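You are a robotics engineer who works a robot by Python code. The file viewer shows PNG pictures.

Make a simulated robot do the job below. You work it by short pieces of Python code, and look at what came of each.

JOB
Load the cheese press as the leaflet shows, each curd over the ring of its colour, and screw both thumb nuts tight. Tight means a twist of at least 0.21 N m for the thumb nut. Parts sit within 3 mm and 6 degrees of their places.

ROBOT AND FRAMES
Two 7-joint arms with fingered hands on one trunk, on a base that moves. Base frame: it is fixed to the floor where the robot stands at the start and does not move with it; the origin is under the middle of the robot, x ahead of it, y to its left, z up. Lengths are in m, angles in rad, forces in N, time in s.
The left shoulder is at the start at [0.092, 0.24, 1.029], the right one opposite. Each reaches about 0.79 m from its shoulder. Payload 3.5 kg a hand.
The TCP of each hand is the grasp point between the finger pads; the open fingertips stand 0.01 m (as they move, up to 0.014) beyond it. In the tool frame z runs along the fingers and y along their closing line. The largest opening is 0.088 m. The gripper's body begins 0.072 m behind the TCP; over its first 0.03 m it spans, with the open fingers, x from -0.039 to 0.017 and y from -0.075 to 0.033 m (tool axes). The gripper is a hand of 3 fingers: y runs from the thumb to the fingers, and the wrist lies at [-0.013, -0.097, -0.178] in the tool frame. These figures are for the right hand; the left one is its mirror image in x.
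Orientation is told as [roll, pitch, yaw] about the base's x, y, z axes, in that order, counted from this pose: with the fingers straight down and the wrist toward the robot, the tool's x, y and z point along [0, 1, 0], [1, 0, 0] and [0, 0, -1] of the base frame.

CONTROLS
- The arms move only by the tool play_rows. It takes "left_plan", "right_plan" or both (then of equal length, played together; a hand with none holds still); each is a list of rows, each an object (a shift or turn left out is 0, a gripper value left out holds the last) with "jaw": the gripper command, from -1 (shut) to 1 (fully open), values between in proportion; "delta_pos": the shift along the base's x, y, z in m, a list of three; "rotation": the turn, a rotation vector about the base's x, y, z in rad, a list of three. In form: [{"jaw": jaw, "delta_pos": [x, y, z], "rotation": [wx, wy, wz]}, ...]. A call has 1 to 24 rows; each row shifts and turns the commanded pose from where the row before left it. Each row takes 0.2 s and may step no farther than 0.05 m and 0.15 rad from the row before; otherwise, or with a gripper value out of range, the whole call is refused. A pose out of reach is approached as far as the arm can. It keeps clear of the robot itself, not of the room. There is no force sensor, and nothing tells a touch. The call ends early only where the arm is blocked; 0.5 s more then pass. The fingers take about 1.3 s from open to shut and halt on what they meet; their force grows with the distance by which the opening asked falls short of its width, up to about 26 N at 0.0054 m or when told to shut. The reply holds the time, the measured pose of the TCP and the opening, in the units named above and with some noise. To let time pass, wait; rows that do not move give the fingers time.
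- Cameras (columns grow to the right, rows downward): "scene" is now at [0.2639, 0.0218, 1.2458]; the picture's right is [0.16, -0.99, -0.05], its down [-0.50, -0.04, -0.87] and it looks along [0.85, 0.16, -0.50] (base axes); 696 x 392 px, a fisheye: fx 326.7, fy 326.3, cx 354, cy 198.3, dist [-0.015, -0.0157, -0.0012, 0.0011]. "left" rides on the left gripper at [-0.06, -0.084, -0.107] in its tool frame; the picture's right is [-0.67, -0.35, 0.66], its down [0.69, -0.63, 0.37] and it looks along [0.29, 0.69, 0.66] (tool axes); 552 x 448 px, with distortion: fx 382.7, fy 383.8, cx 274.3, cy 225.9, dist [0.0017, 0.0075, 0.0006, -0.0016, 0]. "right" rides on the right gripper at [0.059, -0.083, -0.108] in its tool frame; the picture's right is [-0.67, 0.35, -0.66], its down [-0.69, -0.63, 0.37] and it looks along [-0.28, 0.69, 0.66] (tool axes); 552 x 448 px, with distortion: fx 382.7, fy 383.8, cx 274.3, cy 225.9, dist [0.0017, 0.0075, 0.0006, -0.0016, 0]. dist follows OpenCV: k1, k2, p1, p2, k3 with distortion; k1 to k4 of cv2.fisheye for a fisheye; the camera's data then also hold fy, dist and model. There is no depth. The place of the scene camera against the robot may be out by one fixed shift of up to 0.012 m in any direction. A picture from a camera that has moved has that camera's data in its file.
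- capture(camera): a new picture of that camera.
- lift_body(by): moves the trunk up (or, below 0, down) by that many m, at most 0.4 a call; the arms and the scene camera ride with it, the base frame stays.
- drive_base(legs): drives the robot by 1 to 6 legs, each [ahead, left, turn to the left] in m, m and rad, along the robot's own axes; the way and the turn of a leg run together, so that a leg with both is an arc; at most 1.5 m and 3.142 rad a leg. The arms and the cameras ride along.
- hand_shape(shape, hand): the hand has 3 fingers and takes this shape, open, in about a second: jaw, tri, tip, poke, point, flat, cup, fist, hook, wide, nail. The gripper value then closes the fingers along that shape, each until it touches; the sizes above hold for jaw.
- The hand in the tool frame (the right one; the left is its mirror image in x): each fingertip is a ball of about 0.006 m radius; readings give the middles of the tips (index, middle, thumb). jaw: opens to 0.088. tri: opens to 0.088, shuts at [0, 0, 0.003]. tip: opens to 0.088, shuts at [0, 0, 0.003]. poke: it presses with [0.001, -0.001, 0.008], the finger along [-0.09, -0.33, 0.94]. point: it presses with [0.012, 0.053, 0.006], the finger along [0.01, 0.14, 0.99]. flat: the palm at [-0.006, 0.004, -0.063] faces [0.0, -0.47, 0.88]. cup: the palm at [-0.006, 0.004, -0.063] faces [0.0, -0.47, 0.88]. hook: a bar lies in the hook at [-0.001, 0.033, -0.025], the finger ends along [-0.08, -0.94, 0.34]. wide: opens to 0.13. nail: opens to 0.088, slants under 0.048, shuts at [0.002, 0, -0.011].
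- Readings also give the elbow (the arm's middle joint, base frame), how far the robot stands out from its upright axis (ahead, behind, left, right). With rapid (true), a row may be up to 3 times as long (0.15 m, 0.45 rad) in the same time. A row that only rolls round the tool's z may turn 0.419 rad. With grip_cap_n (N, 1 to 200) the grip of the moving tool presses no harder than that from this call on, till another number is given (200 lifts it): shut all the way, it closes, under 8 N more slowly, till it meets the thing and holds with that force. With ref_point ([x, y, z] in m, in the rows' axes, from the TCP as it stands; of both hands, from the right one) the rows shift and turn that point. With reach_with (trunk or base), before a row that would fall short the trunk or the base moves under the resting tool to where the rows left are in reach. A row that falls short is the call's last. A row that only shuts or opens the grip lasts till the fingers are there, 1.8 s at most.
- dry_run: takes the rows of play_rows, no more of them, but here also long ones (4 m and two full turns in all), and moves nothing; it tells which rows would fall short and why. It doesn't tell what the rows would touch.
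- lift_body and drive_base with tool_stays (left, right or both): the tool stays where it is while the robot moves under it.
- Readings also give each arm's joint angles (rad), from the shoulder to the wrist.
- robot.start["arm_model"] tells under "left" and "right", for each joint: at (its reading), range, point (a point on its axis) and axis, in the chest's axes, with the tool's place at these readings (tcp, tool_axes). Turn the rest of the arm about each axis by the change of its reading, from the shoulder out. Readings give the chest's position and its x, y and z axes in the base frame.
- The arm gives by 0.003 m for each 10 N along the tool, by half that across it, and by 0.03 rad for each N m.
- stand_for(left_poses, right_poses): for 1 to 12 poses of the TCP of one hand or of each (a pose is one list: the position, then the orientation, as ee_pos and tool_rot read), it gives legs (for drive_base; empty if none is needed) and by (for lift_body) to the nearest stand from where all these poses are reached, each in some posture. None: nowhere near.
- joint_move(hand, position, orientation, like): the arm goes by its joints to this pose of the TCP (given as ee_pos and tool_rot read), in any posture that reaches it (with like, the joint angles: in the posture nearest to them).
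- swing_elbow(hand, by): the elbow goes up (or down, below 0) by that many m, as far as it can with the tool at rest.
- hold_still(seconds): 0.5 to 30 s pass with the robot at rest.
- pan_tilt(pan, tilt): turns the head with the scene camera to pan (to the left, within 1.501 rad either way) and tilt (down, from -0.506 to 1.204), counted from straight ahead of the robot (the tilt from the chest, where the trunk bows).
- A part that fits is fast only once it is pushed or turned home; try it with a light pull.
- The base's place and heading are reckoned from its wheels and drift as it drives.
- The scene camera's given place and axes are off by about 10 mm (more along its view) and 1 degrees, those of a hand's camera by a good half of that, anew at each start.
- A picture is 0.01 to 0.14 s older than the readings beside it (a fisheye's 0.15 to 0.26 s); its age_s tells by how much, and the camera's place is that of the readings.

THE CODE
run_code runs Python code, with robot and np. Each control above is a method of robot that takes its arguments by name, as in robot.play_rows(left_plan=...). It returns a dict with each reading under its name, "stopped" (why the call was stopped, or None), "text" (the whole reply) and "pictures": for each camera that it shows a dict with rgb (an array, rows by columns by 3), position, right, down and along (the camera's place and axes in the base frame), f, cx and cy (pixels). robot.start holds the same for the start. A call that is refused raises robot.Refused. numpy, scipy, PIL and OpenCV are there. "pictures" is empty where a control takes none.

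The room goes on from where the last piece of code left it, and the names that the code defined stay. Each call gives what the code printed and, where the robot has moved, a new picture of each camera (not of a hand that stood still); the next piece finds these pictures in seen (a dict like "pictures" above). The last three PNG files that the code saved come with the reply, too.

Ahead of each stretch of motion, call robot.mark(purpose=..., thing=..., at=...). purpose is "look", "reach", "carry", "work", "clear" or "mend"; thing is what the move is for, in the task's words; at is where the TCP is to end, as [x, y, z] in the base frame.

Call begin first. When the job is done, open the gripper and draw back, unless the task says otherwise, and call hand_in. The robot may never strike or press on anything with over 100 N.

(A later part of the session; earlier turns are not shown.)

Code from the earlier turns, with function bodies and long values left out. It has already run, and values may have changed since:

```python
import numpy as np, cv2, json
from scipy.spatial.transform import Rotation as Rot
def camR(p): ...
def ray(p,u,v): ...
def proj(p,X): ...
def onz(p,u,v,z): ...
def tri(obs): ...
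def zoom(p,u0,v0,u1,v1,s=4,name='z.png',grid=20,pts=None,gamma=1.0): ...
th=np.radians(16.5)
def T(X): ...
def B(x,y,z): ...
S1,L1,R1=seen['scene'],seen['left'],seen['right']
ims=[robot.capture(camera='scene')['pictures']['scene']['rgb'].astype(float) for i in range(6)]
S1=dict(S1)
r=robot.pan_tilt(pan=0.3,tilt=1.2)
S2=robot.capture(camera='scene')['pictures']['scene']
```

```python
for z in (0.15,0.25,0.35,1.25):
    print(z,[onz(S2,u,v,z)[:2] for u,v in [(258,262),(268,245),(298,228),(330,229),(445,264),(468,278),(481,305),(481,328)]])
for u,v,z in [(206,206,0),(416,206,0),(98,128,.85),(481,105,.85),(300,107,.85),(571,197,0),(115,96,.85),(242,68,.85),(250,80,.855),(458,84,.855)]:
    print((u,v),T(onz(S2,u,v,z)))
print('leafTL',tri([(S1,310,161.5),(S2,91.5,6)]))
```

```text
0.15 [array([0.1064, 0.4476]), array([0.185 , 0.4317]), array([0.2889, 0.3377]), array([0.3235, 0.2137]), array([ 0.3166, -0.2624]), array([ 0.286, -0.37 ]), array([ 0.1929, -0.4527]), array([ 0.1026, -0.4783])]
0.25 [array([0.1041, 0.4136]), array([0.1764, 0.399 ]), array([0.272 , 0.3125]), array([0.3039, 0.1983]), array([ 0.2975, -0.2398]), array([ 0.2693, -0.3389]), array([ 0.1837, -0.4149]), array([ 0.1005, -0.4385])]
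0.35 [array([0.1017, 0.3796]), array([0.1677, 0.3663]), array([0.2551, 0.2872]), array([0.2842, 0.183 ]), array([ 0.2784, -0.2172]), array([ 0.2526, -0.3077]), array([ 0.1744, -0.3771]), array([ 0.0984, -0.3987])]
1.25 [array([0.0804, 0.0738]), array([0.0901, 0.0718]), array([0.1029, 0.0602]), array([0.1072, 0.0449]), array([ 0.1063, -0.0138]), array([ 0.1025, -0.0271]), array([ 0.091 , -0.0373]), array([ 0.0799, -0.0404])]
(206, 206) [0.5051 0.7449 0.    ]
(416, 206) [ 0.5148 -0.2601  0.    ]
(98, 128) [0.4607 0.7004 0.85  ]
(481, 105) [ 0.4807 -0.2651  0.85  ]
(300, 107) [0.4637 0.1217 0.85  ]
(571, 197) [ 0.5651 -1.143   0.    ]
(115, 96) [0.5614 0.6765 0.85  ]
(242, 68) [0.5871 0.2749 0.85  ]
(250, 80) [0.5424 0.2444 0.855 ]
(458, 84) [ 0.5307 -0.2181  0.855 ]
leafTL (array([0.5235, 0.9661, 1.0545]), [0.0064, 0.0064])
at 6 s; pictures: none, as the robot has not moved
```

```python
print(T(onz(S1,310,161.5,1.095)),T(onz(S1,289,255,.85)),T(onz(S1,413,308,.85)))
AM=robot.start['arm_model']
R00=np.array([[0,1,0],[1,0,0],[0,0,-1.]]).T
def toolR(rpy): return Rot.from_euler('xyz',rpy).as_matrix()@R00
def rpy_of(Rm): return Rot.from_matrix(Rm@R00.T).as_euler('xyz')
def rv(a,t): return Rot.from_rotvec(np.array(a)/np.linalg.norm(a)*t).as_matrix()
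def fk(side,q):
    m=AM[side];Rm=np.eye(3);t=np.zeros(3);pts=[];axs=[]
    for i in range(7):
        p=np.array(m['point'][i]);pts.append(Rm@p+t);axs.append(Rm@np.array(m['axis'][i]))
        Ri=cv2.Rodrigues(np.array(m['axis'][i])/np.linalg.norm(m['axis'][i])*(q[i]-m['at'][i]))[0]
        t=Rm@(p-Ri@p)+t;Rm=Rm@Ri
    return Rm@np.array(m['tcp'])+t,Rm@np.array(m['tool_axes']).T,np.array(pts),np.array(axs)
def chest(r): return np.array(r['chest position']),np.array(r['chest axes']).T
for sd in('left','right'):
    p,Rm,pts,_=fk(sd,r[sd+'_joint angles']);c,C=chest(r)
    print(c+C@p,r[sd+'_ee_pos'],rpy_of(C@Rm),c+C@pts[3],r[sd+'_elbow'],c+C@pts[5], c+C@pts[1])
m=AM['right'];P=np.array(m['point']);print(np.linalg.norm(P[3]-P[1]),np.linalg.norm(P[5]-P[3]))
# max shoulder-wrist
for q4 in(0.035,0.3,0.5,0.8,1.0):
    q=np.array(m['at']);q[3]=q4;pts=fk('right',q)[2];print(q4,np.linalg.norm(pts[5]-pts[1]))
print(robot.dry_run(right_plan=[{"delta_pos":[0.1,0,-0.1]},{"delta_pos":[0.3,0,-0.2]}])['text'])
```

```text
[0.7056 0.7108 1.095 ] [0.559  0.6941 0.85  ] [0.5938 0.2909 0.85  ]
[0.4176 0.371  1.1931] [0.42, 0.372, 1.1914] [ 0.     -0.0075  0.0007] [0.0586 0.5009 1.3975] [0.0608, 0.4989, 1.3972] [0.3194 0.3835 1.3702] [0.0218 0.241  1.2471]
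[ 0.4008 -0.0118  1.2398] [0.4055, -0.012, 1.2383] [-0.0004 -0.006   0.0028] [ 0.2611 -0.3041  1.4693] [0.2621, -0.3045, 1.471] [ 0.303  -0.0247  1.4171] [ 0.0394 -0.2302  1.2773]
0.30249889255995627 0.2873006439254879
0.035 0.5878797521783198
0.3 0.5890099541309821
0.5 0.5830245939298488
0.8 0.5631662622596766
1.0 0.5428671812680091
right hand would fall short: row 2 (row 2: the arm is stretched; short by 0.139 m and 0.0 rad; no clear posture reaches the last pose from here; it does with the base 0.1 m ahead and 0.0 to the left and the trunk moved by -0.3; with reach_with the robot looks for a place from which the rows are in reach)
right fingertips at the last pose, as now bent (base frame): [[0.853, -0.007, 0.938], [0.854, -0.021, 0.937], [0.754, -0.013, 0.939]]
at 6 s; pictures: scene
```

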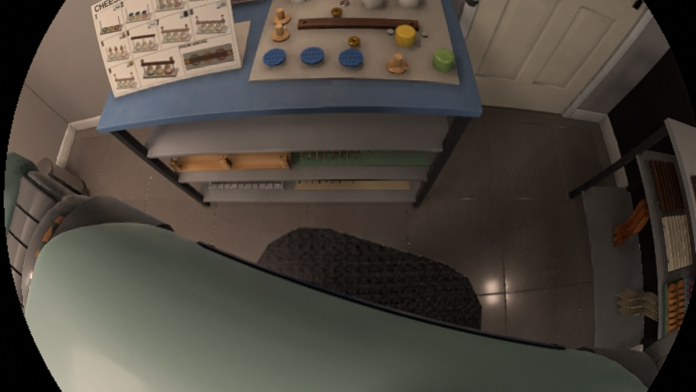

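```python
def PB(x,y,z,psi): return [*map(float,B(x,y,z)),0,0,float(np.radians(psi)+th)]
def showstand(res):
    if res.get('legs') is None: print(res['text']);return
    x,y,h=0,0,0
    for a,l,t in res['legs']:
        x+=a*np.cos(h)-l*np.sin(h);y+=a*np.sin(h)+l*np.cos(h);h+=t
    print(res['legs'],res['by'],T([x,y,0])[:2],np.degrees(h-th))
showstand(robot.stand_for(right_poses=[PB(.9,.49,.87,45),PB(.91,.41,.94,0),PB(.93,-.2,.865,-45),PB(.6,-.19,.87,-45),PB(.6,.19,.86,30),PB(.9,.53,.99,0),PB(.9,.53,.99,90)]))
showstand(robot.stand_for(right_poses=[PB(.9,.49,.87,0),PB(.91,.41,.94,0),PB(.93,-.2,.865,0)]))
showstand(robot.stand_for(right_poses=[PB(.91,.41,.94,0)],left_poses=[PB(.9,.53,1.0,0)]))
```

```text
legs: None
by: None
[[0.15, 0.15, 0.0], [0.0, 0.0, 1.571]] -0.2 [0.1864 0.1012] 73.51166961505233
[[0.15, 0.375, 0.0], [0.0, 0.0, 0.262]] -0.2 [0.2503 0.317 ] -1.4885057675724318
at 6 s; pictures: scene
```

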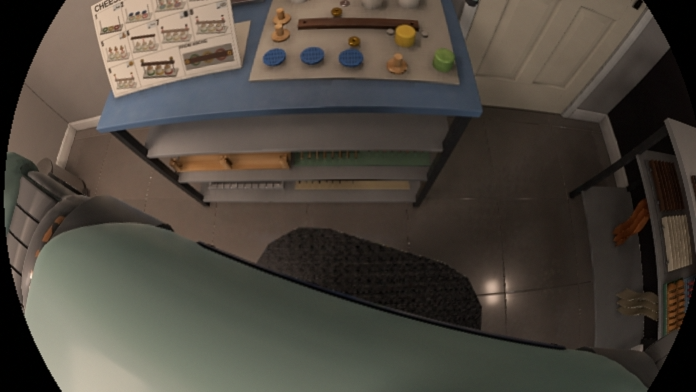

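```python
import time
t0=time.time()
for poses in ([PB(.9,.49,.87,45)],[PB(.9,.49,.87,45),PB(.91,.41,.94,0)],[PB(.9,.49,.87,45),PB(.91,.41,.94,0),PB(.6,-.19,.87,-45),PB(.85,-.15,.9,-30)],[PB(.95,.3,.87,0)],[PB(1.0,.3,.87,0)],[PB(1.05,.3,.87,0)],[PB(1.1,.3,.87,0)],[PB(1.15,.3,.87,0)]):
    showstand(robot.stand_for(right_poses=poses))
for x in(.9,.95,1.0,1.05):
    showstand(robot.stand_for(right_poses=[PB(x,.1,.9,0)],left_poses=[PB(x,.5,.9,0)]))
print(time.time()-t0)
```

```text
[[0.075, 0.525, 0.0], [0.0, 0.0, 0.524]] -0.2 [0.221  0.4821] 13.522988464855137
[[0.075, 0.525, 0.0], [0.0, 0.0, 0.524]] -0.2 [0.221  0.4821] 13.522988464855137
[[0.075, 0.3, 0.0], [0.0, 0.0, 1.047]] -0.3 [0.1571 0.2663] 43.48868115019718
[[0.15, 0.15, 0.0], [0.0, 0.0, 1.047]] -0.3 [0.1864 0.1012] 43.48868115019718
[[0.075, 0.525, 0.0], [0.0, 0.0, 0.524]] -0.3 [0.221  0.4821] 13.522988464855137
[[0.15, 0.3, 0.0], [0.0, 0.0, 1.571]] -0.2 [0.229 0.245] 73.51166961505233
[[0.15, 0.3, 0.0], [0.0, 0.0, 1.571]] -0.2 [0.229 0.245] 73.51166961505233
[[0.45, 1.2, 0.0], [0.0, 0.0, 0.262]] -0.2 [0.7723 1.0228] -1.4885057675724318
[[0.15, 0.3, 0.0], [0.0, 0.0, 0.262]] -0.3 [0.229 0.245] -1.4885057675724318
[[0.15, 0.375, 0.0], [0.0, 0.0, 0.262]] -0.3 [0.2503 0.317 ] -1.4885057675724318
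[[0.15, 0.375, 0.0], [0.0, 0.0, 0.262]] -0.3 [0.2503 0.317 ] -1.4885057675724318
legs: None
by: None
7.282949447631836
at 6 s; pictures: scene
```

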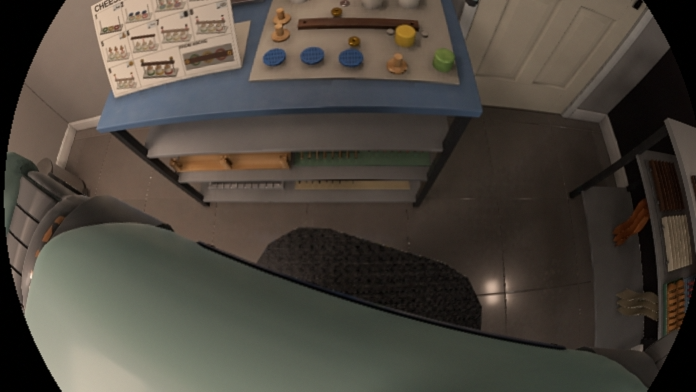

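```python
def pose_rel(X0,Y0,phi,side,dx,dy,z):
    c,s=np.cos(np.radians(phi)),np.sin(np.radians(phi))
    return PB(X0+c*dx-s*dy,Y0+s*dx+c*dy,z,phi)
for phi in(28.5,43.5):
  for (X0,Y0) in((0.229,0.245),(0.2503,0.317),(0.28,0.3)):
    print(phi,X0,end=' -> ')
    showstand(robot.stand_for(right_poses=[pose_rel(X0,Y0,phi,'r',.72,-.24,.9),pose_rel(X0,Y0,phi,'r',.55,-.62,.9)],left_poses=[pose_rel(X0,Y0,phi,'l',.72,.24,.9),pose_rel(X0,Y0,phi,'l',.55,.62,.9)]))
```

```text
28.5 0.229 -> legs: None
by: None
28.5 0.2503 -> legs: None
by: None
28.5 0.28 -> legs: None
by: None
43.5 0.229 -> legs: None
by: None
43.5 0.2503 -> legs: None
by: None
43.5 0.28 -> legs: None
by: None
at 6 s; pictures: scene
```

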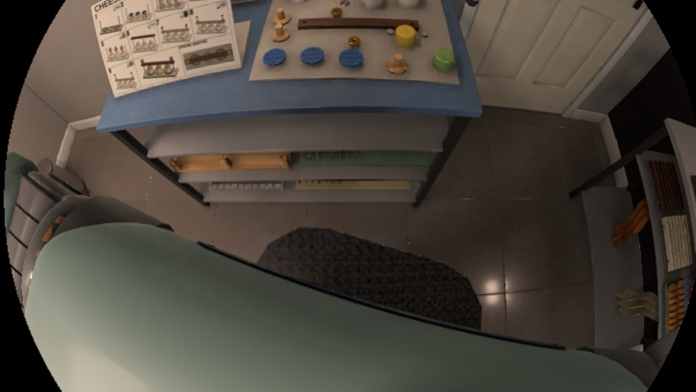

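```python
for (x1,y1,x2,y2,psi) in [(1.0,.4,.6,.6,30),(1.02,.4,.55,.7,30),(1.0,.5,.6,.7,45),(1.04,.3,.5,.7,30),(1.06,.2,.5,.7,20),(1.03,.45,.62,.6,30),(1.05,.35,.66,.55,20),(1.06,.3,.72,.5,10)]:
    showstand(robot.stand_for(right_poses=[PB(x1,y1,.9,psi)],left_poses=[PB(x2,y2,.9,0)]))
```

```text
[[0.075, 0.45, 0.0], [0.0, 0.0, 0.524]] -0.3 [0.1997 0.4102] 13.522988464855137
[[0.075, 0.375, 0.0], [0.0, 0.0, 1.047]] -0.3 [0.1784 0.3383] 43.48868115019718
[[0.075, 0.525, 0.0], [0.0, 0.0, 0.524]] -0.3 [0.221  0.4821] 13.522988464855137
[[0.15, 0.15, 0.0], [0.0, 0.0, 1.047]] -0.3 [0.1864 0.1012] 43.48868115019718
[[0.15, 0.15, 0.0], [0.0, 0.0, 1.047]] -0.3 [0.1864 0.1012] 43.48868115019718
legs: None
by: None
legs: None
by: None
legs: None
by: None
at 6 s; pictures: scene
```

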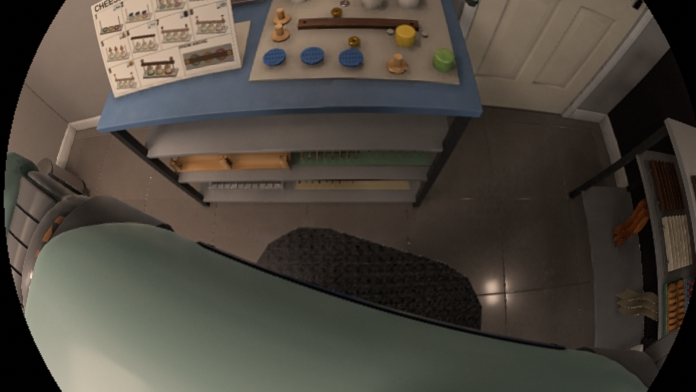

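```python
from scipy.optimize import least_squares
def Rz(a): return Rot.from_euler('z',a).as_matrix()
def chest_at(X0,Y0,phi,h):
    f=h/0.2
    c=np.array([0.0606+f*(-0.0134-0.0606),0,1.038+f*0.2104]);bow=0.289+f*(0.049-0.289)
    return np.array([X0,Y0,0])+Rz(phi)@c, Rz(phi)@Rot.from_euler('y',bow).as_matrix()
def segdist(a,b,c,d):
    s=np.linspace(0,1,15)[:,None];P=a+(b-a)*s;u=d-c;t=np.clip((P-c)@u/(u@u),0,1)[:,None]
    return np.linalg.norm(P-(c+u*t),axis=1).min()
LT0,LT1,LB0=np.array([.733,.283,1.097]),np.array([.705,.71,1.097]),np.array([.592,.275,.85])
def ik(side,c,C,p,Rm,q0,up=1.0):
    rg=np.array(AM[side]['range']);mid=rg.mean(1);hw=(rg[:,1]-rg[:,0])/2
    def f(q):
        pp,RR,pts,_=fk(side,q)
        e=c+C@pts[3]
        return np.r_[(c+C@pp-p)*100,cv2.Rodrigues(C@RR@Rm.T)[0].ravel()*30,up*(1.8-e[2])*0.5,0.25*((q-mid)/hw)**3]
    s=least_squares(f,np.clip(q0,rg[:,0]+.02,rg[:,1]-.02),bounds=(rg[:,0]+.01,rg[:,1]-.01),max_nfev=60)
    pp,RR,pts,_=fk(side,s.x);W=c+pts@C.T
    return s.x,np.linalg.norm(c+C@pp-p),W,np.min(np.minimum(s.x-rg[:,0],rg[:,1]-s.x))
TG={'green':(.90,.49,.87,60),'yel':(.91,.41,.87,60),'bar':(.91,.41,.945,3),'nutL0':(.9,.53,.98,0),'nutL1':(.9,.53,.98,100),'mat1':(.6,.19,.865,0),'mat3':(.6,.02,.865,-30),'gcurd':(.6,-.19,.87,-60),'slv':(.93,-.2,.865,-35),'barp':(.74,0,.865,2)}
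qc=np.array(r['right_joint angles'])
def evalstand(X0,Y0,phi,h):
    c,C=chest_at(X0,Y0,np.radians(phi),h);print('stand',X0,Y0,phi,h)
    for n,(x,y,z,ps) in TG.items():
        q,e,W,mg=ik('right',c,C,np.array([x,y,z]),toolR([0,0,np.radians(ps)]),qc)
        print('  %-6s err %.3f d %.3f clr %.3f mg %.2f'%(n,e,np.linalg.norm(W[5]-W[1]),min(segdist(W[3],W[5],LT0,LT1),segdist(W[3],W[5],LT0,LB0)),mg),np.round(q,2),np.round(W[3],2),np.round(W[1],2))
evalstand(.186,.3,45,.15);evalstand(.21,.27,62,.17);evalstand(.229,.22,73.5,.2)
```

```text
stand 0.186 0.3 45 0.15
  green  err 0.013 d 0.520 clr 0.044 mg 0.01 [ 1.42  1.08 -1.84  1.18 -1.57  0.37 -2.99] [0.7 0.2 1.2] [0.4  0.18 1.21]
  yel    err 0.015 d 0.495 clr 0.063 mg 0.01 [ 1.4   1.28 -1.89  1.35 -1.57  0.28 -2.99] [0.7  0.14 1.21] [0.4  0.18 1.21]
  bar    err 0.000 d 0.477 clr 0.082 mg 0.52 [ 1.7   1.23 -2.04  1.46 -2.26  1.   -1.79] [0.69 0.18 1.27] [0.4  0.18 1.21]
  nutL0  err 0.000 d 0.532 clr 0.100 mg 0.52 [ 1.78  0.87 -2.04  1.09 -2.04  1.14 -1.92] [0.67 0.28 1.27] [0.4  0.18 1.21]
  nutL1  err 0.003 d 0.590 clr 0.081 mg 0.18 [ 1.56  0.7  -2.29  0.21 -2.62 -1.45 -0.99] [0.67 0.31 1.18] [0.4  0.18 1.21]
  mat1   err 0.041 d 0.239 clr 0.151 mg 0.01 [-1.04  2.56  0.3   2.5  -2.85  1.26 -0.75] [0.65 0.15 1.32] [0.37 0.15 1.2 ]
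  mat3   err 0.042 d 0.257 clr 0.280 mg 0.01 [ 1.43  2.56 -2.39  2.44 -2.85  0.99 -1.48] [ 0.44 -0.11  1.3 ] [0.4  0.18 1.21]
  gcurd  err 0.014 d 0.361 clr 0.417 mg 0.01 [ 1.26  2.56 -2.56  2.02 -2.85  0.67 -0.96] [ 0.44 -0.1   1.32] [0.4  0.18 1.2 ]
  slv    err 0.000 d 0.574 clr 0.304 mg 0.17 [ 0.77  1.56 -2.39  0.66 -2.63 -0.38 -0.15] [0.65 0.   1.18] [0.4  0.17 1.2 ]
  barp   err 0.007 d 0.356 clr 0.303 mg 0.01 [ 1.71  2.49 -2.56  2.04 -2.85  0.47 -1.81] [ 0.47 -0.11  1.26] [0.4  0.18 1.21]
stand 0.21 0.27 62 0.17
  green  err 0.000 d 0.493 clr 0.085 mg 0.18 [ 1.23  1.42 -1.84  1.36 -1.61  0.24 -2.82] [0.75 0.21 1.23] [0.45 0.21 1.22]
  yel    err 0.000 d 0.478 clr 0.098 mg 0.19 [ 1.5   1.51 -2.37  1.45 -2.24 -0.1  -1.94] [0.74 0.19 1.27] [0.44 0.21 1.23]
  bar    err 0.000 d 0.426 clr 0.089 mg 0.36 [ 1.38  1.63 -1.81  1.72 -2.5   1.13 -1.66] [0.74 0.16 1.28] [0.44 0.21 1.23]
  nutL0  err 0.000 d 0.480 clr 0.105 mg 0.53 [ 1.69  1.28 -2.04  1.44 -2.27  1.22 -1.69] [0.73 0.28 1.3 ] [0.44 0.21 1.23]
  nutL1  err 0.000 d 0.542 clr 0.164 mg 0.08 [ 1.73  1.24 -2.48  1.01 -2.73 -0.92 -1.29] [0.73 0.28 1.29] [0.44 0.21 1.23]
  mat1   err 0.081 d 0.239 clr 0.109 mg 0.01 [ 1.43  0.49 -2.56  2.5  -2.85  1.95 -0.02] [0.63 0.43 1.15] [0.44 0.21 1.23]
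  mat3   err 0.062 d 0.269 clr 0.241 mg 0.01 [ 1.2   2.56 -2.52  2.39 -2.85  0.87 -1.16] [ 0.56 -0.04  1.35] [0.45 0.21 1.22]
  gcurd  err 0.078 d 0.344 clr 0.359 mg 0.01 [ 0.75  2.38 -2.56  2.1  -2.85  0.5  -0.37] [0.61 0.01 1.38] [0.44 0.2  1.22]
  slv    err 0.000 d 0.555 clr 0.293 mg 0.85 [-0.27  1.65 -1.59  0.88 -1.89 -0.32 -0.83] [0.69 0.02 1.21] [0.44 0.18 1.21]
  barp   err 0.035 d 0.363 clr 0.286 mg 0.01 [ 1.36  2.56 -2.56  2.01 -2.85  0.31 -1.49] [ 0.57 -0.05  1.33] [0.45 0.21 1.23]
stand 0.229 0.22 73.5 0.2
  green  err 0.000 d 0.491 clr 0.100 mg 0.73 [ 1.02  1.49 -1.79  1.37 -2.13  0.17 -2.19] [0.77 0.22 1.25] [0.47 0.19 1.26]
  yel    err 0.000 d 0.470 clr 0.109 mg 0.67 [ 0.64  1.65 -1.46  1.49 -2.19  0.1  -2.21] [0.77 0.16 1.26] [0.47 0.19 1.25]
  bar    err 0.000 d 0.420 clr 0.092 mg 0.30 [ 1.06  1.72 -1.65  1.75 -2.56  1.13 -1.5 ] [0.77 0.17 1.3 ] [0.47 0.19 1.26]
  nutL0  err 0.000 d 0.477 clr 0.105 mg 0.54 [ 1.51  1.4  -1.99  1.45 -2.33  1.24 -1.58] [0.75 0.28 1.31] [0.47 0.19 1.26]
  nutL1  err 0.000 d 0.532 clr 0.181 mg 0.10 [ 1.61  1.39 -2.47  1.09 -2.72 -0.78 -1.36] [0.75 0.27 1.32] [0.47 0.2  1.27]
  mat1   err 0.059 d 0.239 clr 0.134 mg 0.01 [ 1.3   0.44 -2.56  2.5  -2.85  1.94  0.21] [0.6  0.44 1.15] [0.47 0.19 1.26]
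  mat3   err 0.084 d 0.257 clr 0.090 mg 0.01 [ 0.89  0.56 -2.56  2.44 -2.85  1.91  0.64] [0.64 0.35 1.07] [0.47 0.19 1.25]
  gcurd  err 0.058 d 0.381 clr 0.327 mg 0.01 [-1.14  1.59 -0.77  1.93 -2.85  0.73 -0.03] [ 0.71 -0.    1.29] [0.46 0.16 1.26]
  slv    err 0.000 d 0.540 clr 0.367 mg 0.01 [-1.14  1.36 -0.35  1.02 -1.87  0.03 -1.46] [ 0.68 -0.05  1.25] [0.46 0.16 1.26]
  barp   err 0.073 d 0.341 clr 0.258 mg 0.01 [ 1.19  2.56 -2.56  2.11 -2.85  0.42 -1.35] [ 0.63 -0.03  1.38] [0.47 0.19 1.26]
at 6 s; pictures: none, as the robot has not moved
```

```python
zoom(S1,410,225,620,392,6,'a.png')
zoom(R1,0,0,260,300,4,'b.png')
for n,(u,v,z) in dict(mat1=(442,285,.86),mat2=(489,219,.86),mat3=(540,155,.86),fol1=(379,244,.89),fol2=(341,228,.89),mould1=(309,180,.9),mould2=(398,71,.9),mould3=(431,8,.9),red=(344,115,.885),w1=(385,130,.855),w2=(393,37,.855),nut1=(398,145,.865),nut2=(497,135,.865),slv1=(366,79,.87),holeL=(391,202,.865),holeR=(508,28,.865)).items():
    print(n,T(onz(L1,u,v,z)))
for n,(u,v,z) in dict(slv2=(219,103,.87),green=(163,237,.885),yel=(128,165,.885),fol3=(86,207,.89)).items(): print(n,T(onz(R1,u,v,z)))
```

```text
mat1 [0.6087 0.1881 0.86  ]
mat2 [0.6079 0.098  0.86  ]
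mat3 [0.6024 0.0122 0.86  ]
fol1 [0.6887 0.1869 0.89  ]
fol2 [0.7538 0.1953 0.89  ]
mould1 [0.8511 0.1597 0.9   ]
mould2 [ 0.8185 -0.0375  0.9   ]
mould3 [ 0.8326 -0.1401  0.9   ]
red [0.8822 0.0405 0.885 ]
w1 [0.8179 0.0331 0.855 ]
w2 [ 0.9198 -0.1242  0.855 ]
nut1 [0.772  0.0524 0.865 ]
nut2 [0.6548 0.0039 0.865 ]
slv1 [ 0.9022 -0.0339  0.87  ]
holeL [0.7272 0.1294 0.865 ]
holeR [ 0.7274 -0.1382  0.865 ]
slv2 [ 0.9344 -0.2022  0.87  ]
green [ 0.5998 -0.1894  0.885 ]
yel [ 0.6767 -0.1056  0.885 ]
fol3 [ 0.5832 -0.0845  0.89  ]
at 6 s; pictures: a.png, b.png
```

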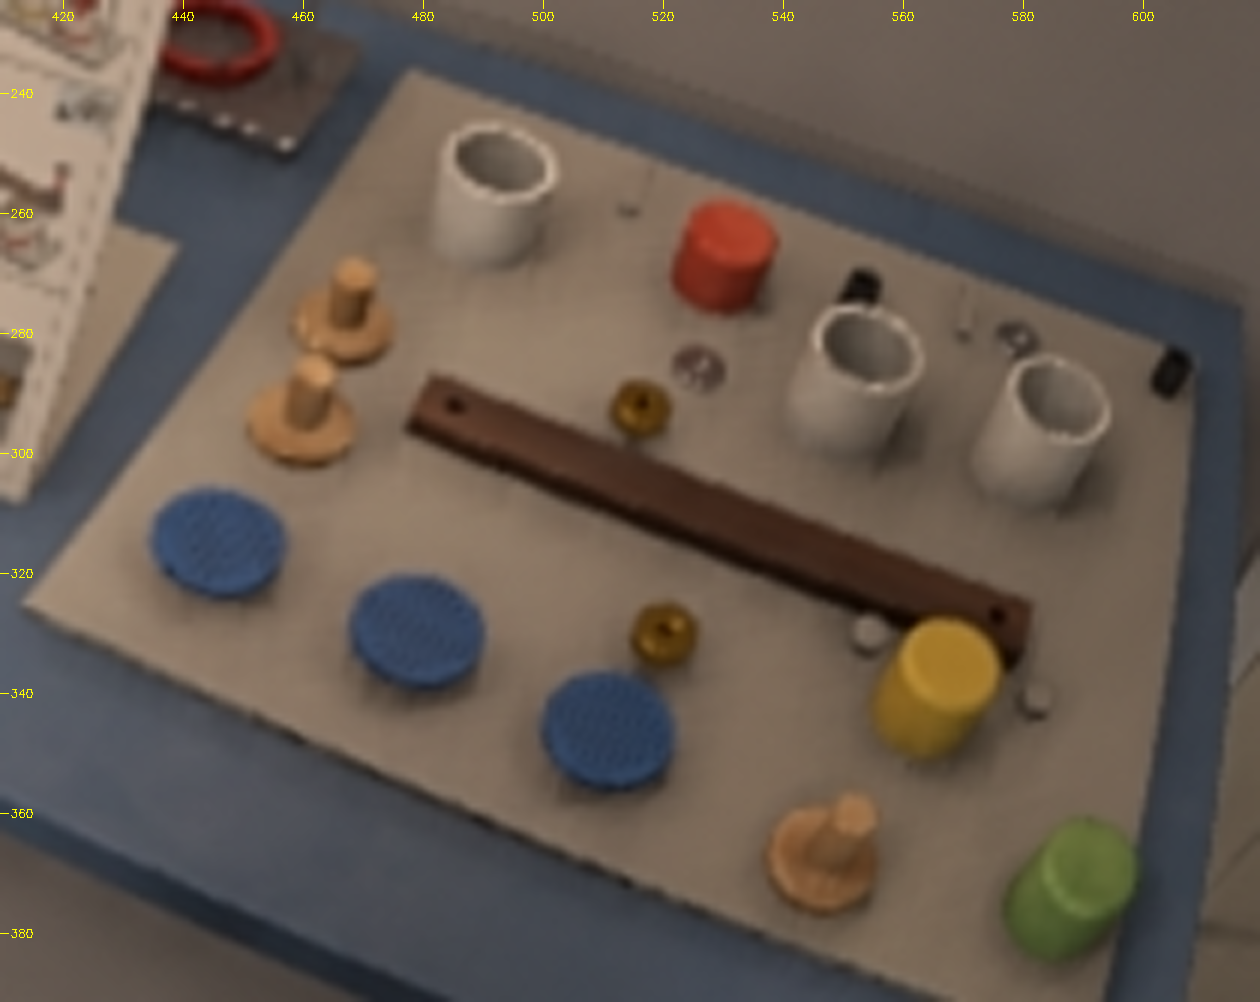

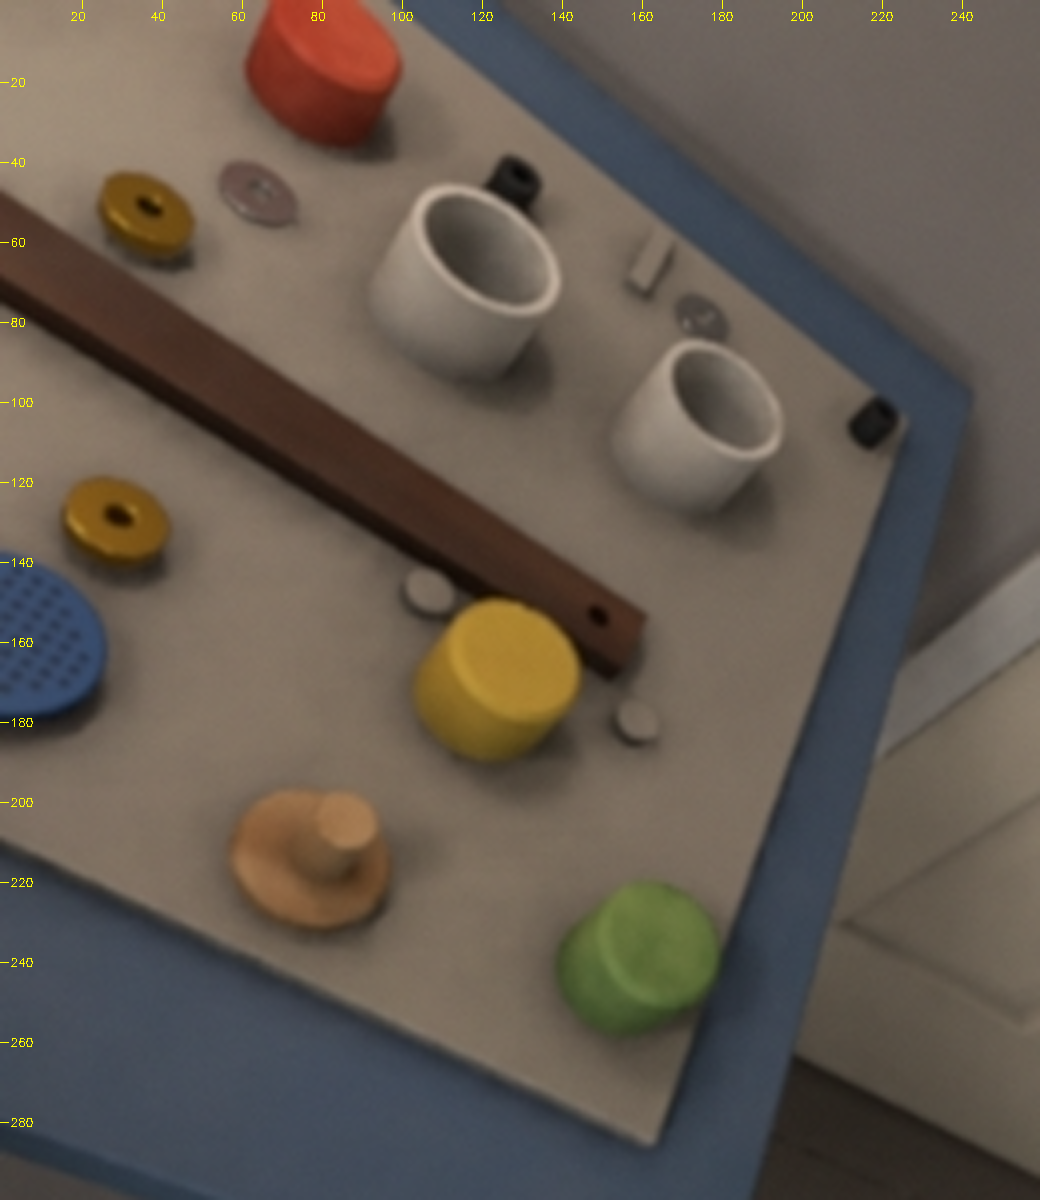

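```python
def rotm(a,t):
    a=np.array(a,float);a=a/np.linalg.norm(a);K=np.array([[0,-a[2],a[1]],[a[2],0,-a[0]],[-a[1],a[0],0]]);t=np.asarray(t)[...,None,None]
    return np.eye(3)+np.sin(t)*K+(1-np.cos(t))*(K@K)
def pk1(w,u,v):
    up=u-(u@w)[...,None]*w;vp=v-(v@w)[...,None]*w
    return np.arctan2(np.cross(up,vp)@w,(up*vp).sum(-1))
def pk2(w1,w2,u,v,sg):
    c=w1@w2;al=(c*(u@w2)-v@w1)/(c*c-1);be=(c*(v@w1)-u@w2)/(c*c-1);x=np.cross(w1,w2)
    g2=((u*u).sum(-1)-al**2-be**2-2*al*be*c)/(x@x)
    z=al[...,None]*w1+be[...,None]*w2+sg*np.sqrt(np.maximum(g2,0))[...,None]*x
    return pk1(w1,z,v),pk1(w2,u,z),g2>=0
class Arm:
    def __init__(s,side):
        m=AM[side];s.P=np.array(m['point']);s.A=np.array(m['axis']);s.A=s.A/np.linalg.norm(s.A,axis=1)[:,None];s.at=np.array(m['at']);s.rg=np.array(m['range'])
        s.R=np.array(m['tool_axes']).T;s.w=s.R.T@(s.P[5]-np.array(m['tcp']))
        s.q4=np.linspace(0.2,s.rg[3,1],200);s.W4=(rotm(s.A[3],s.q4-s.at[3])@(s.P[5]-s.P[3]))+s.P[3];s.d4=np.linalg.norm(s.W4-s.P[1],axis=1)
    def all(s,c,C,p,Rm,n=90):
        Rc=C.T@Rm;W=C.T@(p-c)+Rc@s.w
        q1=np.linspace(*s.rg[0],n);R1=rotm(s.A[0],q1-s.at[0])
        v=np.einsum('nji,j->ni',R1,W-s.P[0])+s.P[0]-s.P[1];d=np.linalg.norm(v,axis=1)
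        ok=(d<s.d4[0])&(d>s.d4[-1]);q4=np.interp(d,s.d4[::-1],s.q4[::-1]);R4=rotm(s.A[3],q4-s.at[3])
        u=R4@(s.P[5]-s.P[3])+s.P[3]-s.P[1];out=[]
        for sg in(1,-1):
            t2,t3,o=pk2(s.A[1],s.A[2],u,v,sg);R23=rotm(s.A[1],t2)@rotm(s.A[2],t3)
            E=np.einsum('nij,nj->ni',R1,R23@(s.P[3]-s.P[1])+s.P[1]-s.P[0])+s.P[0]
            Rw=np.swapaxes(R1@R23@R4,1,2)@Rc@s.R.T
            for s2 in(1,-1):
                t5,t6,o2=pk2(s.A[4],s.A[5],np.tile(s.A[6],(n,1)),Rw@s.A[6],s2)
                R7=np.swapaxes(rotm(s.A[4],t5)@rotm(s.A[5],t6),1,2)@Rw;e=np.cross(s.A[6],[0,1,0]);t7=pk1(s.A[6],np.tile(e,(n,1)),R7@e)
                q=np.stack([q1,t2+s.at[1],t3+s.at[2],q4,t5+s.at[4],t6+s.at[5],t7+s.at[6]],1);q=(q+np.pi)%(2*np.pi)-np.pi
                mg=np.minimum(q-s.rg[:,0],s.rg[:,1]-q).min(1);k=ok&o&o2&(mg>0)
                out.append(np.c_[q,mg,c+E@C.T,E,d][k])
        return np.vstack(out),c+C@W
AR=Arm('right');AL=Arm('left')
def clr(E,W):
    s=np.linspace(0,1,12)[None,:,None];P=E[:,None]+(W-E)[:,None]*s
    o=[]
    for c,d in((LT0,LT1),(LT0,LB0)):
        u=d-c;t=np.clip((P-c)@u/(u@u),0,1)[...,None];o.append(np.linalg.norm(P-(c+u*t),axis=2).min(1))
    return np.minimum(*o)
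TG={'green':(.90,.495,.87),'red':(.92,.345,.87),'bar':(.91,.42,.945),'nutL':(.9,.555,.98),'nutR':(.925,.29,.98),'mat1':(.608,.188,.865),'mat3':(.6,.012,.865),'fol3':(.583,-.085,.88),'gcurd':(.6,-.19,.87),'barp':(.727,0,.865),'mould3':(.83,-.14,.89),'slv':(.934,-.2,.865)}
PS=np.arange(-90,136,15)
def table(X0,Y0,phi,h,arm=AR):
    c,C=chest_at(X0,Y0,np.radians(phi),h);print('stand',X0,Y0,phi,h);print(' '*7,' '.join('%4d'%p for p in PS))
    for n,p in TG.items():
        row=[]
        for ps in PS:
            S,W=arm.all(c,C,np.array(p),toolR([0,0,np.radians(ps)]))
            if len(S):
                k=(clr(S[:,8:11],W)>0.075)&(S[:,10]>1.02)&((abs(S[:,12])>0.25)|(S[:,11]>0.2))&(S[:,3]>0.55)
                S=S[k]
            row.append('%4d'%(100*S[:,7].max()) if len(S) else '   .')
        print('%-7s'%n,' '.join(row))
table(.186,.35,45,.2);table(.2,.33,58,.2);table(.229,.28,73.5,.22)
```

```text
stand 0.186 0.35 45 0.2
         -90  -75  -60  -45  -30  -15    0   15   30   45   60   75   90  105  120  135
green      .    .    .    .    .    .    .    .    .    .    .    .    .    .    .    .
red        .    .    .    .    .    .    .    .  121  111   96   74    .    .    .    .
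bar        .    .   62   61   64   88  110  112  114  122  112   97   72    .    .    .
nutL       .    .    .    .   53   81   96  104  105  100   89   69    .    .    .    .
nutR      72   65   59   59   89  101   99  101  107  117  116  100   76    .    .    .
mat1      29   22   16   12   10   15   16   19   23   26   27   35   42   49   55   60
mat3      30   25   21   20   31   35   41   48   50   53   62   65   65   66   67   68
fol3      37   36   41   43   49   56   59   60   70   71   72   73   74   73   73   71
gcurd     55   50   61   70   73   78   78   78   77   76   77   77   64   55   54   62
barp      57   61   58   55   54   55   58   64   66   69   74   78   83   88   93   97
mould3   104  111  106  101  101  105  105   87   59    .    .    .    .    .    .    .
slv        .    .    .    .    .    .    .    .    .    .    .    .    .    .    .    .
stand 0.2 0.33 58 0.2
         -90  -75  -60  -45  -30  -15    0   15   30   45   60   75   90  105  120  135
green      .    .    .    .    .    .    .    .    .   46   82   93   85   18    .    .
red       63   73   67   52    .    .    .    .  104  112  120  109   91   65    .    .
bar       72   70   64   57   51   76   89   88   91   98  108   96  110   92   66    .
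nutL       .    .    .   66   60   76  105  112  111  115  123  102   95   69    .    .
nutR      71   68   63   56   81   80   80   81   87   95  107  105  107   91   69    .
mat1      18   11   13   12    9    9   11   14   19   25   31   37   39   38   43   46
mat3      32   28   27   28   31   36   43   46   46   53   61   68   73   73   71   69
fol3      45   43   44   47   46   46   54   64   67   66   67   69   69   74   77   79
gcurd     70   67   68   69   67   64   61   60   57   55   55   55   55   54   56   64
barp      59   50   47   45   46   49   56   64   71   73   75   78   80   81   83   83
mould3    99   87   78   74   74   78   83   82   73    .    .    .    .    .    .    .
slv        .    .    .    .    .    .    .    .    .    .    .    .    .    .    .    .
stand 0.229 0.28 73.5 0.22
         -90  -75  -60  -45  -30  -15    0   15   30   45   60   75   90  105  120  135
green      .   47   73   67    .    .    .    .   98  103  111  110  111   93   68    .
red       91   82   71   58   43   45   58   84   87   92   95  100  106   99   80   57
bar       82   76   68   58   48   63   76   74   76   79   87   97  106  101  102   85
nutL       .   59   68   63   59   59   88   96   94   97  104  114   97  104   82    .
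nutR      80   73   62   58   68   63   61   62   67   75   85   92   87   74   78   90
mat1      18   18   15   13   12   12   14   17   21   26   31   36   40   44   46   42
mat3      31   29   29   26   22   26   32   39   47   54   60   66   69   69   73   71
fol3      37   32   31   35   41   49   57   55   55   55   54   55   55   57   60   64
gcurd     64   64   60   58   55   50   50   46   44   41   41   37   37   41   43   47
barp      47   48   50   47   44   45   51   59   69   73   72   73   74   74   78   82
mould3    82   70   78   74   71   69   64   60   57   54    .    .    .    .    .    .
slv        .    .    .   53    .    .    .    .    .    .    .    .    .    .    .    .
at 6 s; pictures: none, as the robot has not moved
```

```python
table(.225,.24,70,.2);table(.225,.27,70,.17)
c,C=chest_at(.225,.24,np.radians(70),.2)
for n,ps in(('green',70),('red',70),('bar',0),('barp',0),('mat1',75),('mat3',75),('gcurd',30),('mould3',20),('slv',-30),('nutL',0),('nutL',90),('nutR',0),('nutR',110)):
    S,W=AR.all(c,C,np.array(TG[n]),toolR([0,0,np.radians(ps)]))
    S=S[(clr(S[:,8:11],W)>0.075)&(S[:,10]>1.02)]
    print(n,ps)
    for sg in(1,-1):
      for s5 in (1,-1):
        K=S[(S[:,5]*sg>0)&(S[:,4]*s5>0)]
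        if len(K): b=K[K[:,7].argmax()];print('    ',np.round(b[:7],2),'mg %.2f'%b[7],np.round(b[8:11],2))
print([T(onz(S1,u,v,0))[:2] for u,v in[(95,368),(170,300),(230,232),(205,293),(60,345)]])
```

```text
stand 0.225 0.24 70 0.2
         -90  -75  -60  -45  -30  -15    0   15   30   45   60   75   90  105  120  135
green      .    .    .    .    .    .    .    .   95  110  118  108  103   82    .    .
red       85   77   69   61   48   45   59   86   89   95  101  110  115  100   80   54
bar       78   73   66   60   53   60   83   81   82   87   95  106  117  112   96   74
nutL       .    .    .   66   63   63   91  110  107  110  116  120  101   86   55    .
nutR      75   68   59   52   56   68   65   65   69   75   85   97   92   87   97   89
mat1      13    8    7    8    5    4    4    6    8   12   17   22   27   32   36   32
mat3      19   15   14   15   18   22   28   31   32   35   41   46   50   53   55   54
fol3      28   26   27   31   29   29   37   45   53   60   60   60   63   64   69   71
gcurd     47   46   48   52   59   59   55   54   50   50   50   50   50   55   55   60
barp      40   40   40   38   39   43   49   51   51   60   69   78   78   77   76   75
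mould3    66   63   62   68   72   77   74   71   69   66   64   63    .    .    .    .
slv       57   78   87   83   78   74   55    .    .    .    .    .    .    .    .    .
stand 0.225 0.27 70 0.17
         -90  -75  -60  -45  -30  -15    0   15   30   45   60   75   90  105  120  135
green      .   66   70   62    .    .    .    .   87   91  100  110  103  107   87   61
red       85   75   65   55   42   45   13   74   77   83   87   92  106   99   97   80
bar       76   69   62   54   47   59   70   69   71   76   84   94  105  106  109   95
nutL       .   67   64   63   58   54   85   91   90   93  100  110   90  108   88   60
nutR      71   62   60   55   57   59   57   58   63   70   80   92   80   81   83   87
mat1       7    2    .    .    .    .    .    .    2    7   13   18   23   28   31   33
mat3      14   11   10   12   17   23   30   34   34   39   46   51   55   58   59   57
fol3      29   28   30   34   31   35   43   53   55   55   55   55   57   60   62   64
gcurd     53   52   54   59   55   53   50   48   46   46   45   44   46   46   50   53
barp      46   40   37   36   38   43   50   54   54   64   74   75   77   76   75   72
mould3    64   46   64   67   72   71   69   64   62   60   55    .    .    .    .    .
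slv        .   69   78   75   71   60    .    .    .    .    .    .    .    .    .    .
green 70
     [ 1.21  1.39 -2.08  1.27  0.11  0.13  1.82] mg 0.49 [0.76 0.24 1.26]
     [ 1.12  1.41 -1.92  1.27 -0.43  0.14  2.3 ] mg 0.64 [0.76 0.23 1.25]
     [ 0.38  1.29 -0.67  1.26  1.63 -0.61  0.07] mg 1.22 [0.75 0.17 1.16]
     [ 1.3   1.36 -2.24  1.26 -2.42 -0.16 -1.72] mg 0.32 [0.76 0.26 1.27]
red 70
     [ 0.38  1.69 -1.26  1.41  0.02  0.25  1.56] mg 0.88 [0.76 0.12 1.26]
     [ 0.05  1.63 -0.82  1.4  -0.55  0.27  2.02] mg 0.93 [0.75 0.1  1.24]
     [-0.04  0.67  0.68  1.39  1.4  -1.47 -0.27] mg 1.07 [0.65 0.11 1.02]
     [ 0.98  1.68 -2.03  1.41 -2.27 -0.33 -2.02] mg 0.54 [0.76 0.16 1.28]
bar 0
     [1.76 0.41 2.54 1.69 2.07 0.42 2.01] mg 0.03 [0.6  0.47 1.3 ]
     [ 1.49  1.6  -2.13  1.7  -2.49  1.06 -1.4 ] mg 0.38 [0.76 0.2  1.32]
     [ 0.24  1.43 -0.45  1.68  1.19 -1.56  2.1 ] mg 0.83 [0.76 0.14 1.2 ]
     [ 1.76  0.41  2.54  1.69 -0.86 -0.42 -0.92] mg 0.03 [0.6  0.47 1.3 ]
barp 0
     [ 2.46  2.03  1.89  2.02  2.08  1.27 -0.14] mg 0.49 [0.72 0.06 1.31]
     [-1.11  0.07  0.76  2.15 -2.81  0.93 -2.92] mg 0.05 [ 0.36 -0.08  1.11]
     [-0.87 -0.11  1.02  2.16  0.96 -1.15  0.46] mg 0.28 [ 0.34 -0.03  1.05]
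     [ 2.5   2.03  1.84  2.02 -0.35 -1.27 -2.57] mg 0.43 [0.72 0.06 1.31]
mat1 75
     [ 2.74  2.05  1.87  2.28  1.71  1.   -1.09] mg 0.23 [0.73 0.07 1.3 ]
     [-1.01  0.01  0.55  2.4  -2.43  1.24  1.97] mg 0.12 [ 0.35 -0.06  1.08]
     [-1.01  0.01  0.55  2.4   1.4  -1.24 -0.49] mg 0.12 [ 0.35 -0.06  1.08]
     [ 2.74  2.05  1.87  2.28 -0.89 -1.    2.59] mg 0.23 [0.73 0.07 1.3 ]
mat3 75
     [-0.18  1.66 -2.07  2.05  1.07  1.57 -0.96] mg 0.47 [0.73 0.05 1.25]
     [-0.97 -0.22  1.14  2.05 -2.22  1.77  1.11] mg 0.19 [ 0.31 -0.03  1.07]
     [-0.97 -0.22  1.14  2.05  2.03 -1.77 -0.94] mg 0.19 [ 0.31 -0.03  1.07]
gcurd 30
     [-0.64  1.28 -1.99  1.5   1.21  2.09 -0.41] mg 0.51 [ 0.66 -0.04  1.19]
     [-0.69 -0.1   1.91  1.5  -2.49  1.97  1.12] mg 0.30 [ 0.36 -0.01  1.03]
     [-0.69 -0.1   1.91  1.5   1.95 -1.97 -0.73] mg 0.30 [ 0.36 -0.01  1.03]
     [-0.64  1.28 -1.99  1.5  -0.51 -2.09 -2.13] mg 0.51 [ 0.66 -0.04  1.19]
mould3 20
     [-0.46  1.66 -1.81  1.37  1.47  1.36  0.42] mg 0.69 [0.72 0.03 1.26]
     [-0.69  0.34  1.51  1.37 -2.39  1.47  1.92] mg 0.46 [ 0.49 -0.06  1.05]
     [-0.5   0.35  1.75  1.37  1.49 -1.7  -0.38] mg 0.65 [ 0.51 -0.02  1.02]
     [-0.46  1.66 -1.81  1.37 -0.9  -1.36 -1.95] mg 0.69 [0.72 0.03 1.26]
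slv -30
     [-0.37  1.54 -1.73  0.92  1.61  0.47  1.68] mg 0.79 [0.72 0.02 1.22]
     [-0.92  0.85  0.71  0.91 -2.21  0.68 -2.74] mg 0.23 [ 0.59 -0.08  1.16]
     [-0.37  0.65  1.73  0.92  0.65 -1.17  0.26] mg 0.79 [ 0.61 -0.    1.05]
     [-0.37  1.54 -1.73  0.92 -1.29 -0.47 -1.23] mg 0.79 [0.72 0.02 1.22]
nutL 0
     [ 1.81  0.3   2.55  1.34  0.83  0.41 -2.9 ] mg 0.02 [0.57 0.48 1.31]
     [ 1.53  1.27 -2.    1.35 -2.27  1.22 -1.62] mg 0.57 [0.74 0.3  1.31]
     [ 0.79  1.16 -0.73  1.34  1.25 -1.77  2.08] mg 0.92 [0.75 0.26 1.18]
     [ 1.58  0.08  2.08  1.35 -1.38 -0.8   0.32] mg 0.48 [0.53 0.49 1.23]
nutL 90
     [1.35 0.38 1.89 1.11 1.85 1.84 0.89] mg 0.67 [0.63 0.44 1.19]
     [ 1.21  1.43 -1.65  1.11 -0.83  0.7   2.08] mg 0.91 [0.76 0.24 1.27]
     [ 0.56  1.15 -0.28  1.09  1.85 -1.25 -0.25] mg 1.01 [0.75 0.22 1.16]
     [ 1.35  0.38  1.89  1.11 -0.13 -1.84 -1.08] mg 0.67 [0.63 0.44 1.19]
nutR 0
     [1.39 0.31 2.06 1.9  2.   1.22 1.86] mg 0.51 [0.61 0.46 1.19]
     [-0.23  2.1  -0.59  1.88 -2.4   0.77 -1.32] mg 0.46 [0.73 0.12 1.38]
     [-0.46  1.2   0.44  1.86  1.15 -1.65  1.77] mg 0.65 [0.7  0.02 1.16]
     [ 1.39  0.31  2.06  1.9  -0.46 -1.22 -0.61] mg 0.51 [0.61 0.46 1.19]
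nutR 110
     [ 1.25  0.85  2.17  1.2   1.05  2.47 -0.33] mg 0.39 [0.73 0.34 1.21]
     [-0.23  1.21  0.49  1.18 -1.88  1.75  1.28] mg 0.93 [0.72 0.06 1.15]
     [-0.04  1.01  0.73  1.19  2.16 -2.12 -0.58] mg 0.70 [0.71 0.09 1.1 ]
     [ 1.25  0.85  2.17  1.2  -0.17 -2.47 -1.55] mg 0.39 [0.73 0.34 1.21]
[array([-0.4328,  1.7124]), array([0.3123, 1.8543]), array([1.0674, 2.1676]), array([0.5378, 1.7159]), array([-0.6731,  2.1163])]
at 6 s; pictures: none, as the robot has not moved
```

```python
def best(c,C,p,ps,fam=True):
    S,W=AR.all(c,C,np.array(p),toolR([0,0,np.radians(ps)]),n=180)
    if len(S)==0: return None
    k=(clr(S[:,8:11],W)>0.075)&(S[:,10]>1.08)&(S[:,1]>0.5)&(S[:,2]<0.5)&(S[:,4]>0)
    S=S[k]
    if len(S)==0: return None
    return S[S[:,7].argmax()]
for st in[(.225,.33,70,.25),(.225,.36,70,.25),(.21,.36,62,.25),(.225,.33,70,.3)]:
    c,C=chest_at(st[0],st[1],np.radians(st[2]),st[3]);print(st)
    for n,ps in(('green',60),('red',60),('bar',0),('barp',0),('mat1',45),('mat1',75),('mat3',45),('gcurd',0),('mould3',0),('nutL',0),('nutL',90),('nutR',0),('nutR',110)):
        b=best(c,C,TG[n],ps)
        print('  %-7s'%n,ps,None if b is None else (np.round(b[:7],2),round(float(b[7]),2),np.round(b[8:11],2)))
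```

```text
(0.225, 0.33, 70, 0.25)
  green   60 (array([ 0.16,  1.32, -0.74,  1.29,  1.37, -0.38,  0.34]), 1.22, array([0.74, 0.2 , 1.21]))
  red     60 (array([-0.14,  1.55, -0.85,  1.32,  0.2 ,  0.19,  1.38]), 1.01, array([0.74, 0.15, 1.27]))
  bar     0 (array([-0.16,  1.34, -0.23,  1.69,  0.99, -1.39,  2.  ]), 0.82, array([0.73, 0.15, 1.22]))
  barp    0 (array([-0.3 ,  1.6 , -1.84,  1.81,  1.99,  1.33,  0.05]), 0.7, array([0.72, 0.11, 1.29]))
  mat1    45 (array([ 0.25,  1.46, -2.27,  2.22,  1.68,  1.72, -0.95]), 0.29, array([0.74, 0.17, 1.25]))
  mat1    75 (array([ 0.18,  1.59, -2.17,  2.12,  1.45,  1.32, -0.98]), 0.39, array([0.74, 0.16, 1.28]))
  mat3    45 (array([-0.48,  1.41, -1.87,  1.78,  1.3 ,  1.75, -0.68]), 0.67, array([0.69, 0.07, 1.25]))
  gcurd   0 (array([-0.67,  1.08, -2.04,  1.21,  1.74,  1.77,  0.26]), 0.48, array([0.62, 0.02, 1.19]))
  mould3  0 (array([-0.48,  1.4 , -1.92,  1.02,  1.71,  1.15,  0.82]), 0.64, array([0.69, 0.07, 1.25]))
  nutL    0 (array([ 0.34,  1.1 , -0.37,  1.48,  1.04, -1.75,  2.  ]), 1.01, array([0.73, 0.26, 1.18]))
  nutL    90 (array([ 0.23,  1.14, -0.13,  1.17,  1.87, -1.17, -0.4 ]), 0.99, array([0.73, 0.24, 1.18]))
  nutR    0 (array([ 0.53,  1.99, -1.58,  1.85,  0.76, -0.66,  2.34]), 0.58, array([0.73, 0.16, 1.4 ]))
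  nutR    110 (array([-0.37,  1.17,  0.45,  1.02,  2.4 , -1.72, -1.05]), 0.47, array([0.7 , 0.11, 1.2 ]))
(0.225, 0.36, 70, 0.25)
  green   60 (array([ 0.04,  1.35, -0.67,  1.34,  1.41, -0.34,  0.28]), 1.17, array([0.74, 0.21, 1.22]))
  red     60 (array([-0.16,  1.59, -0.93,  1.32,  0.57,  0.27,  1.  ]), 0.98, array([0.74, 0.18, 1.28]))
  bar     0 (array([-0.32,  1.29, -0.05,  1.73,  0.96, -1.38,  1.94]), 0.78, array([0.71, 0.15, 1.22]))
  barp    0 (array([-0.39,  1.56, -1.8 ,  1.72,  1.93,  1.33,  0.12]), 0.76, array([0.71, 0.12, 1.28]))
  mat1    45 (array([ 0.11,  1.48, -2.2 ,  2.17,  1.6 ,  1.71, -0.9 ]), 0.34, array([0.73, 0.18, 1.25]))
  mat1    75 (array([ 0.04,  1.59, -2.1 ,  2.06,  1.36,  1.35, -0.94]), 0.45, array([0.73, 0.17, 1.28]))
  mat3    45 (array([-0.51,  1.36, -1.91,  1.67,  1.26,  1.81, -0.63]), 0.64, array([0.68, 0.09, 1.24]))
  gcurd   0 (array([-0.71,  0.99, -2.08,  1.01,  1.79,  1.74,  0.39]), 0.44, array([0.59, 0.03, 1.18]))
  mould3  0 (array([-0.55,  1.29, -1.95,  0.8 ,  1.69,  1.17,  0.96]), 0.6, array([0.67, 0.08, 1.23]))
  nutL    0 (array([ 0.23,  1.15, -0.31,  1.57,  1.06, -1.73,  2.  ]), 0.94, array([0.73, 0.26, 1.18]))
  nutL    90 (array([ 0.11,  1.21, -0.13,  1.24,  1.95, -1.11, -0.44]), 0.91, array([0.73, 0.24, 1.2 ]))
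  nutR    0 (array([ 0.44,  2.02, -1.57,  1.85,  0.62, -0.57,  2.43]), 0.54, array([0.72, 0.18, 1.41]))
  nutR    110 (array([ 0.71,  1.75, -2.09,  1.01,  0.  ,  1.37,  0.41]), 0.48, array([0.75, 0.22, 1.34]))
(0.21, 0.36, 62, 0.25)
  green   60 (array([ 0.62,  1.29, -1.33,  1.15,  1.88, -0.23, -0.08]), 0.98, array([0.72, 0.24, 1.23]))
  red     60 (array([ 0.32,  1.49, -1.27,  1.17,  0.02,  0.3 ,  1.49]), 1.07, array([0.71, 0.16, 1.26]))
  bar     0 (array([ 0.14,  1.33, -0.49,  1.59,  1.  , -1.32,  1.9 ]), 0.93, array([0.7 , 0.16, 1.22]))
  barp    0 (array([-0.21,  1.68, -1.77,  1.75,  2.  ,  1.11,  0.06]), 0.76, array([0.68, 0.08, 1.31]))
  mat1    45 (array([-0.81,  1.57, -0.86,  2.19,  1.89,  1.02, -0.98]), 0.33, array([0.65, 0.04, 1.3 ]))
  mat1    75 (array([-0.69,  1.67, -0.99,  2.07,  1.47,  0.77, -0.79]), 0.44, array([0.66, 0.06, 1.32]))
  mat3    45 (array([-0.42,  1.54, -1.8 ,  1.75,  1.29,  1.52, -0.54]), 0.74, array([0.66, 0.06, 1.28]))
  gcurd   0 (array([-0.6 ,  1.23, -1.98,  1.18,  1.68,  1.6 ,  0.32]), 0.55, array([0.59, 0.01, 1.22]))
  mould3  0 (array([-0.39,  1.45, -1.81,  0.87,  1.53,  0.97,  0.97]), 0.75, array([0.65, 0.05, 1.25]))
  nutL    0 (array([ 0.53,  1.03, -0.53,  1.37,  1.01, -1.66,  1.89]), 1.11, array([0.71, 0.27, 1.18]))
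  nutL    90 (array([ 0.48,  1.06, -0.3 ,  1.  ,  1.91, -1.23, -0.51]), 0.95, array([0.71, 0.26, 1.19]))
  nutR    0 (array([-0.32,  0.91,  0.47,  1.69,  0.93, -1.52,  1.29]), 0.82, array([0.61, 0.09, 1.13]))
  nutR    110 (array([ 0.07,  1.1 ,  0.44,  0.78,  2.19, -2.01, -1.  ]), 0.67, array([0.69, 0.16, 1.18]))
(0.225, 0.33, 70, 0.3)
  green   60 (array([ 0.41,  1.19, -1.25,  1.01,  1.88, -0.15, -0.12]), 0.97, array([0.73, 0.25, 1.25]))
  red     60 (array([ 0.27,  1.4 , -1.5 ,  1.08,  0.82,  0.33,  0.84]), 1.05, array([0.74, 0.19, 1.29]))
  bar     0 (array([-0.07,  1.17, -0.35,  1.51,  0.85, -1.33,  1.93]), 1.01, array([0.71, 0.16, 1.23]))
  barp    0 (array([-0.37,  1.47, -1.7 ,  1.67,  2.1 ,  1.21, -0.01]), 0.76, array([0.7 , 0.08, 1.31]))
  mat1    45 (array([ 0.11,  1.35, -2.08,  2.06,  1.83,  1.58, -0.91]), 0.46, array([0.72, 0.15, 1.27]))
  mat1    75 (array([ 0.04,  1.46, -1.99,  1.96,  1.56,  1.2 , -0.94]), 0.55, array([0.73, 0.13, 1.3 ]))
  mat3    45 (array([-0.46,  1.31, -1.84,  1.66,  1.42,  1.62, -0.62]), 0.69, array([0.68, 0.05, 1.27]))
  gcurd   0 (array([-0.65,  1.  , -2.04,  1.1 ,  1.86,  1.63,  0.3 ]), 0.51, array([0.6 , 0.01, 1.22]))
  mould3  0 (array([-0.48,  1.28, -1.89,  0.86,  1.76,  1.01,  0.86]), 0.67, array([0.67, 0.05, 1.26]))
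  nutL    0 (array([ 0.32,  0.89, -0.32,  1.27,  0.8 , -1.62,  1.84]), 1.16, array([0.7 , 0.28, 1.19]))
  nutL    90 (array([ 0.32,  1.05, -0.34,  0.94,  1.92, -1.05, -0.6 ]), 0.9, array([0.72, 0.26, 1.23]))
  nutR    0 (array([-0.35,  1.71, -0.63,  1.68,  0.82, -0.79,  2.21]), 0.79, array([0.73, 0.12, 1.38]))
  nutR    110 (array([-0.19,  1.05,  0.42,  0.82,  2.19, -1.77, -1.13]), 0.67, array([0.7 , 0.14, 1.22]))
at 6 s; pictures: none, as the robot has not moved
```

```python
robot.mark(purpose="look",thing="free room for the base's turn",at=[0.4056,-0.0121,1.2381])
r=robot.pan_tilt(pan=1.5,tilt=0.45);print(r['stopped'])
S3=robot.capture(camera='scene')['pictures']['scene']
pts=proj(S3,[[-0.46,0.44,1.4],[-0.46,0.44,0],[-0.3,0.8,1.2],[-.3,.8,0]]);print(pts)
zoom(S3,0,0,696,392,2,'a.png',grid=50,gamma=0.7,pts=pts)
```

```text
None
[[ 29.2379 176.9351]
 [252.0046 484.043 ]
 [203.0535 188.8336]
 [289.804  421.6674]]
at 8 s; pictures: scene, a.png
```

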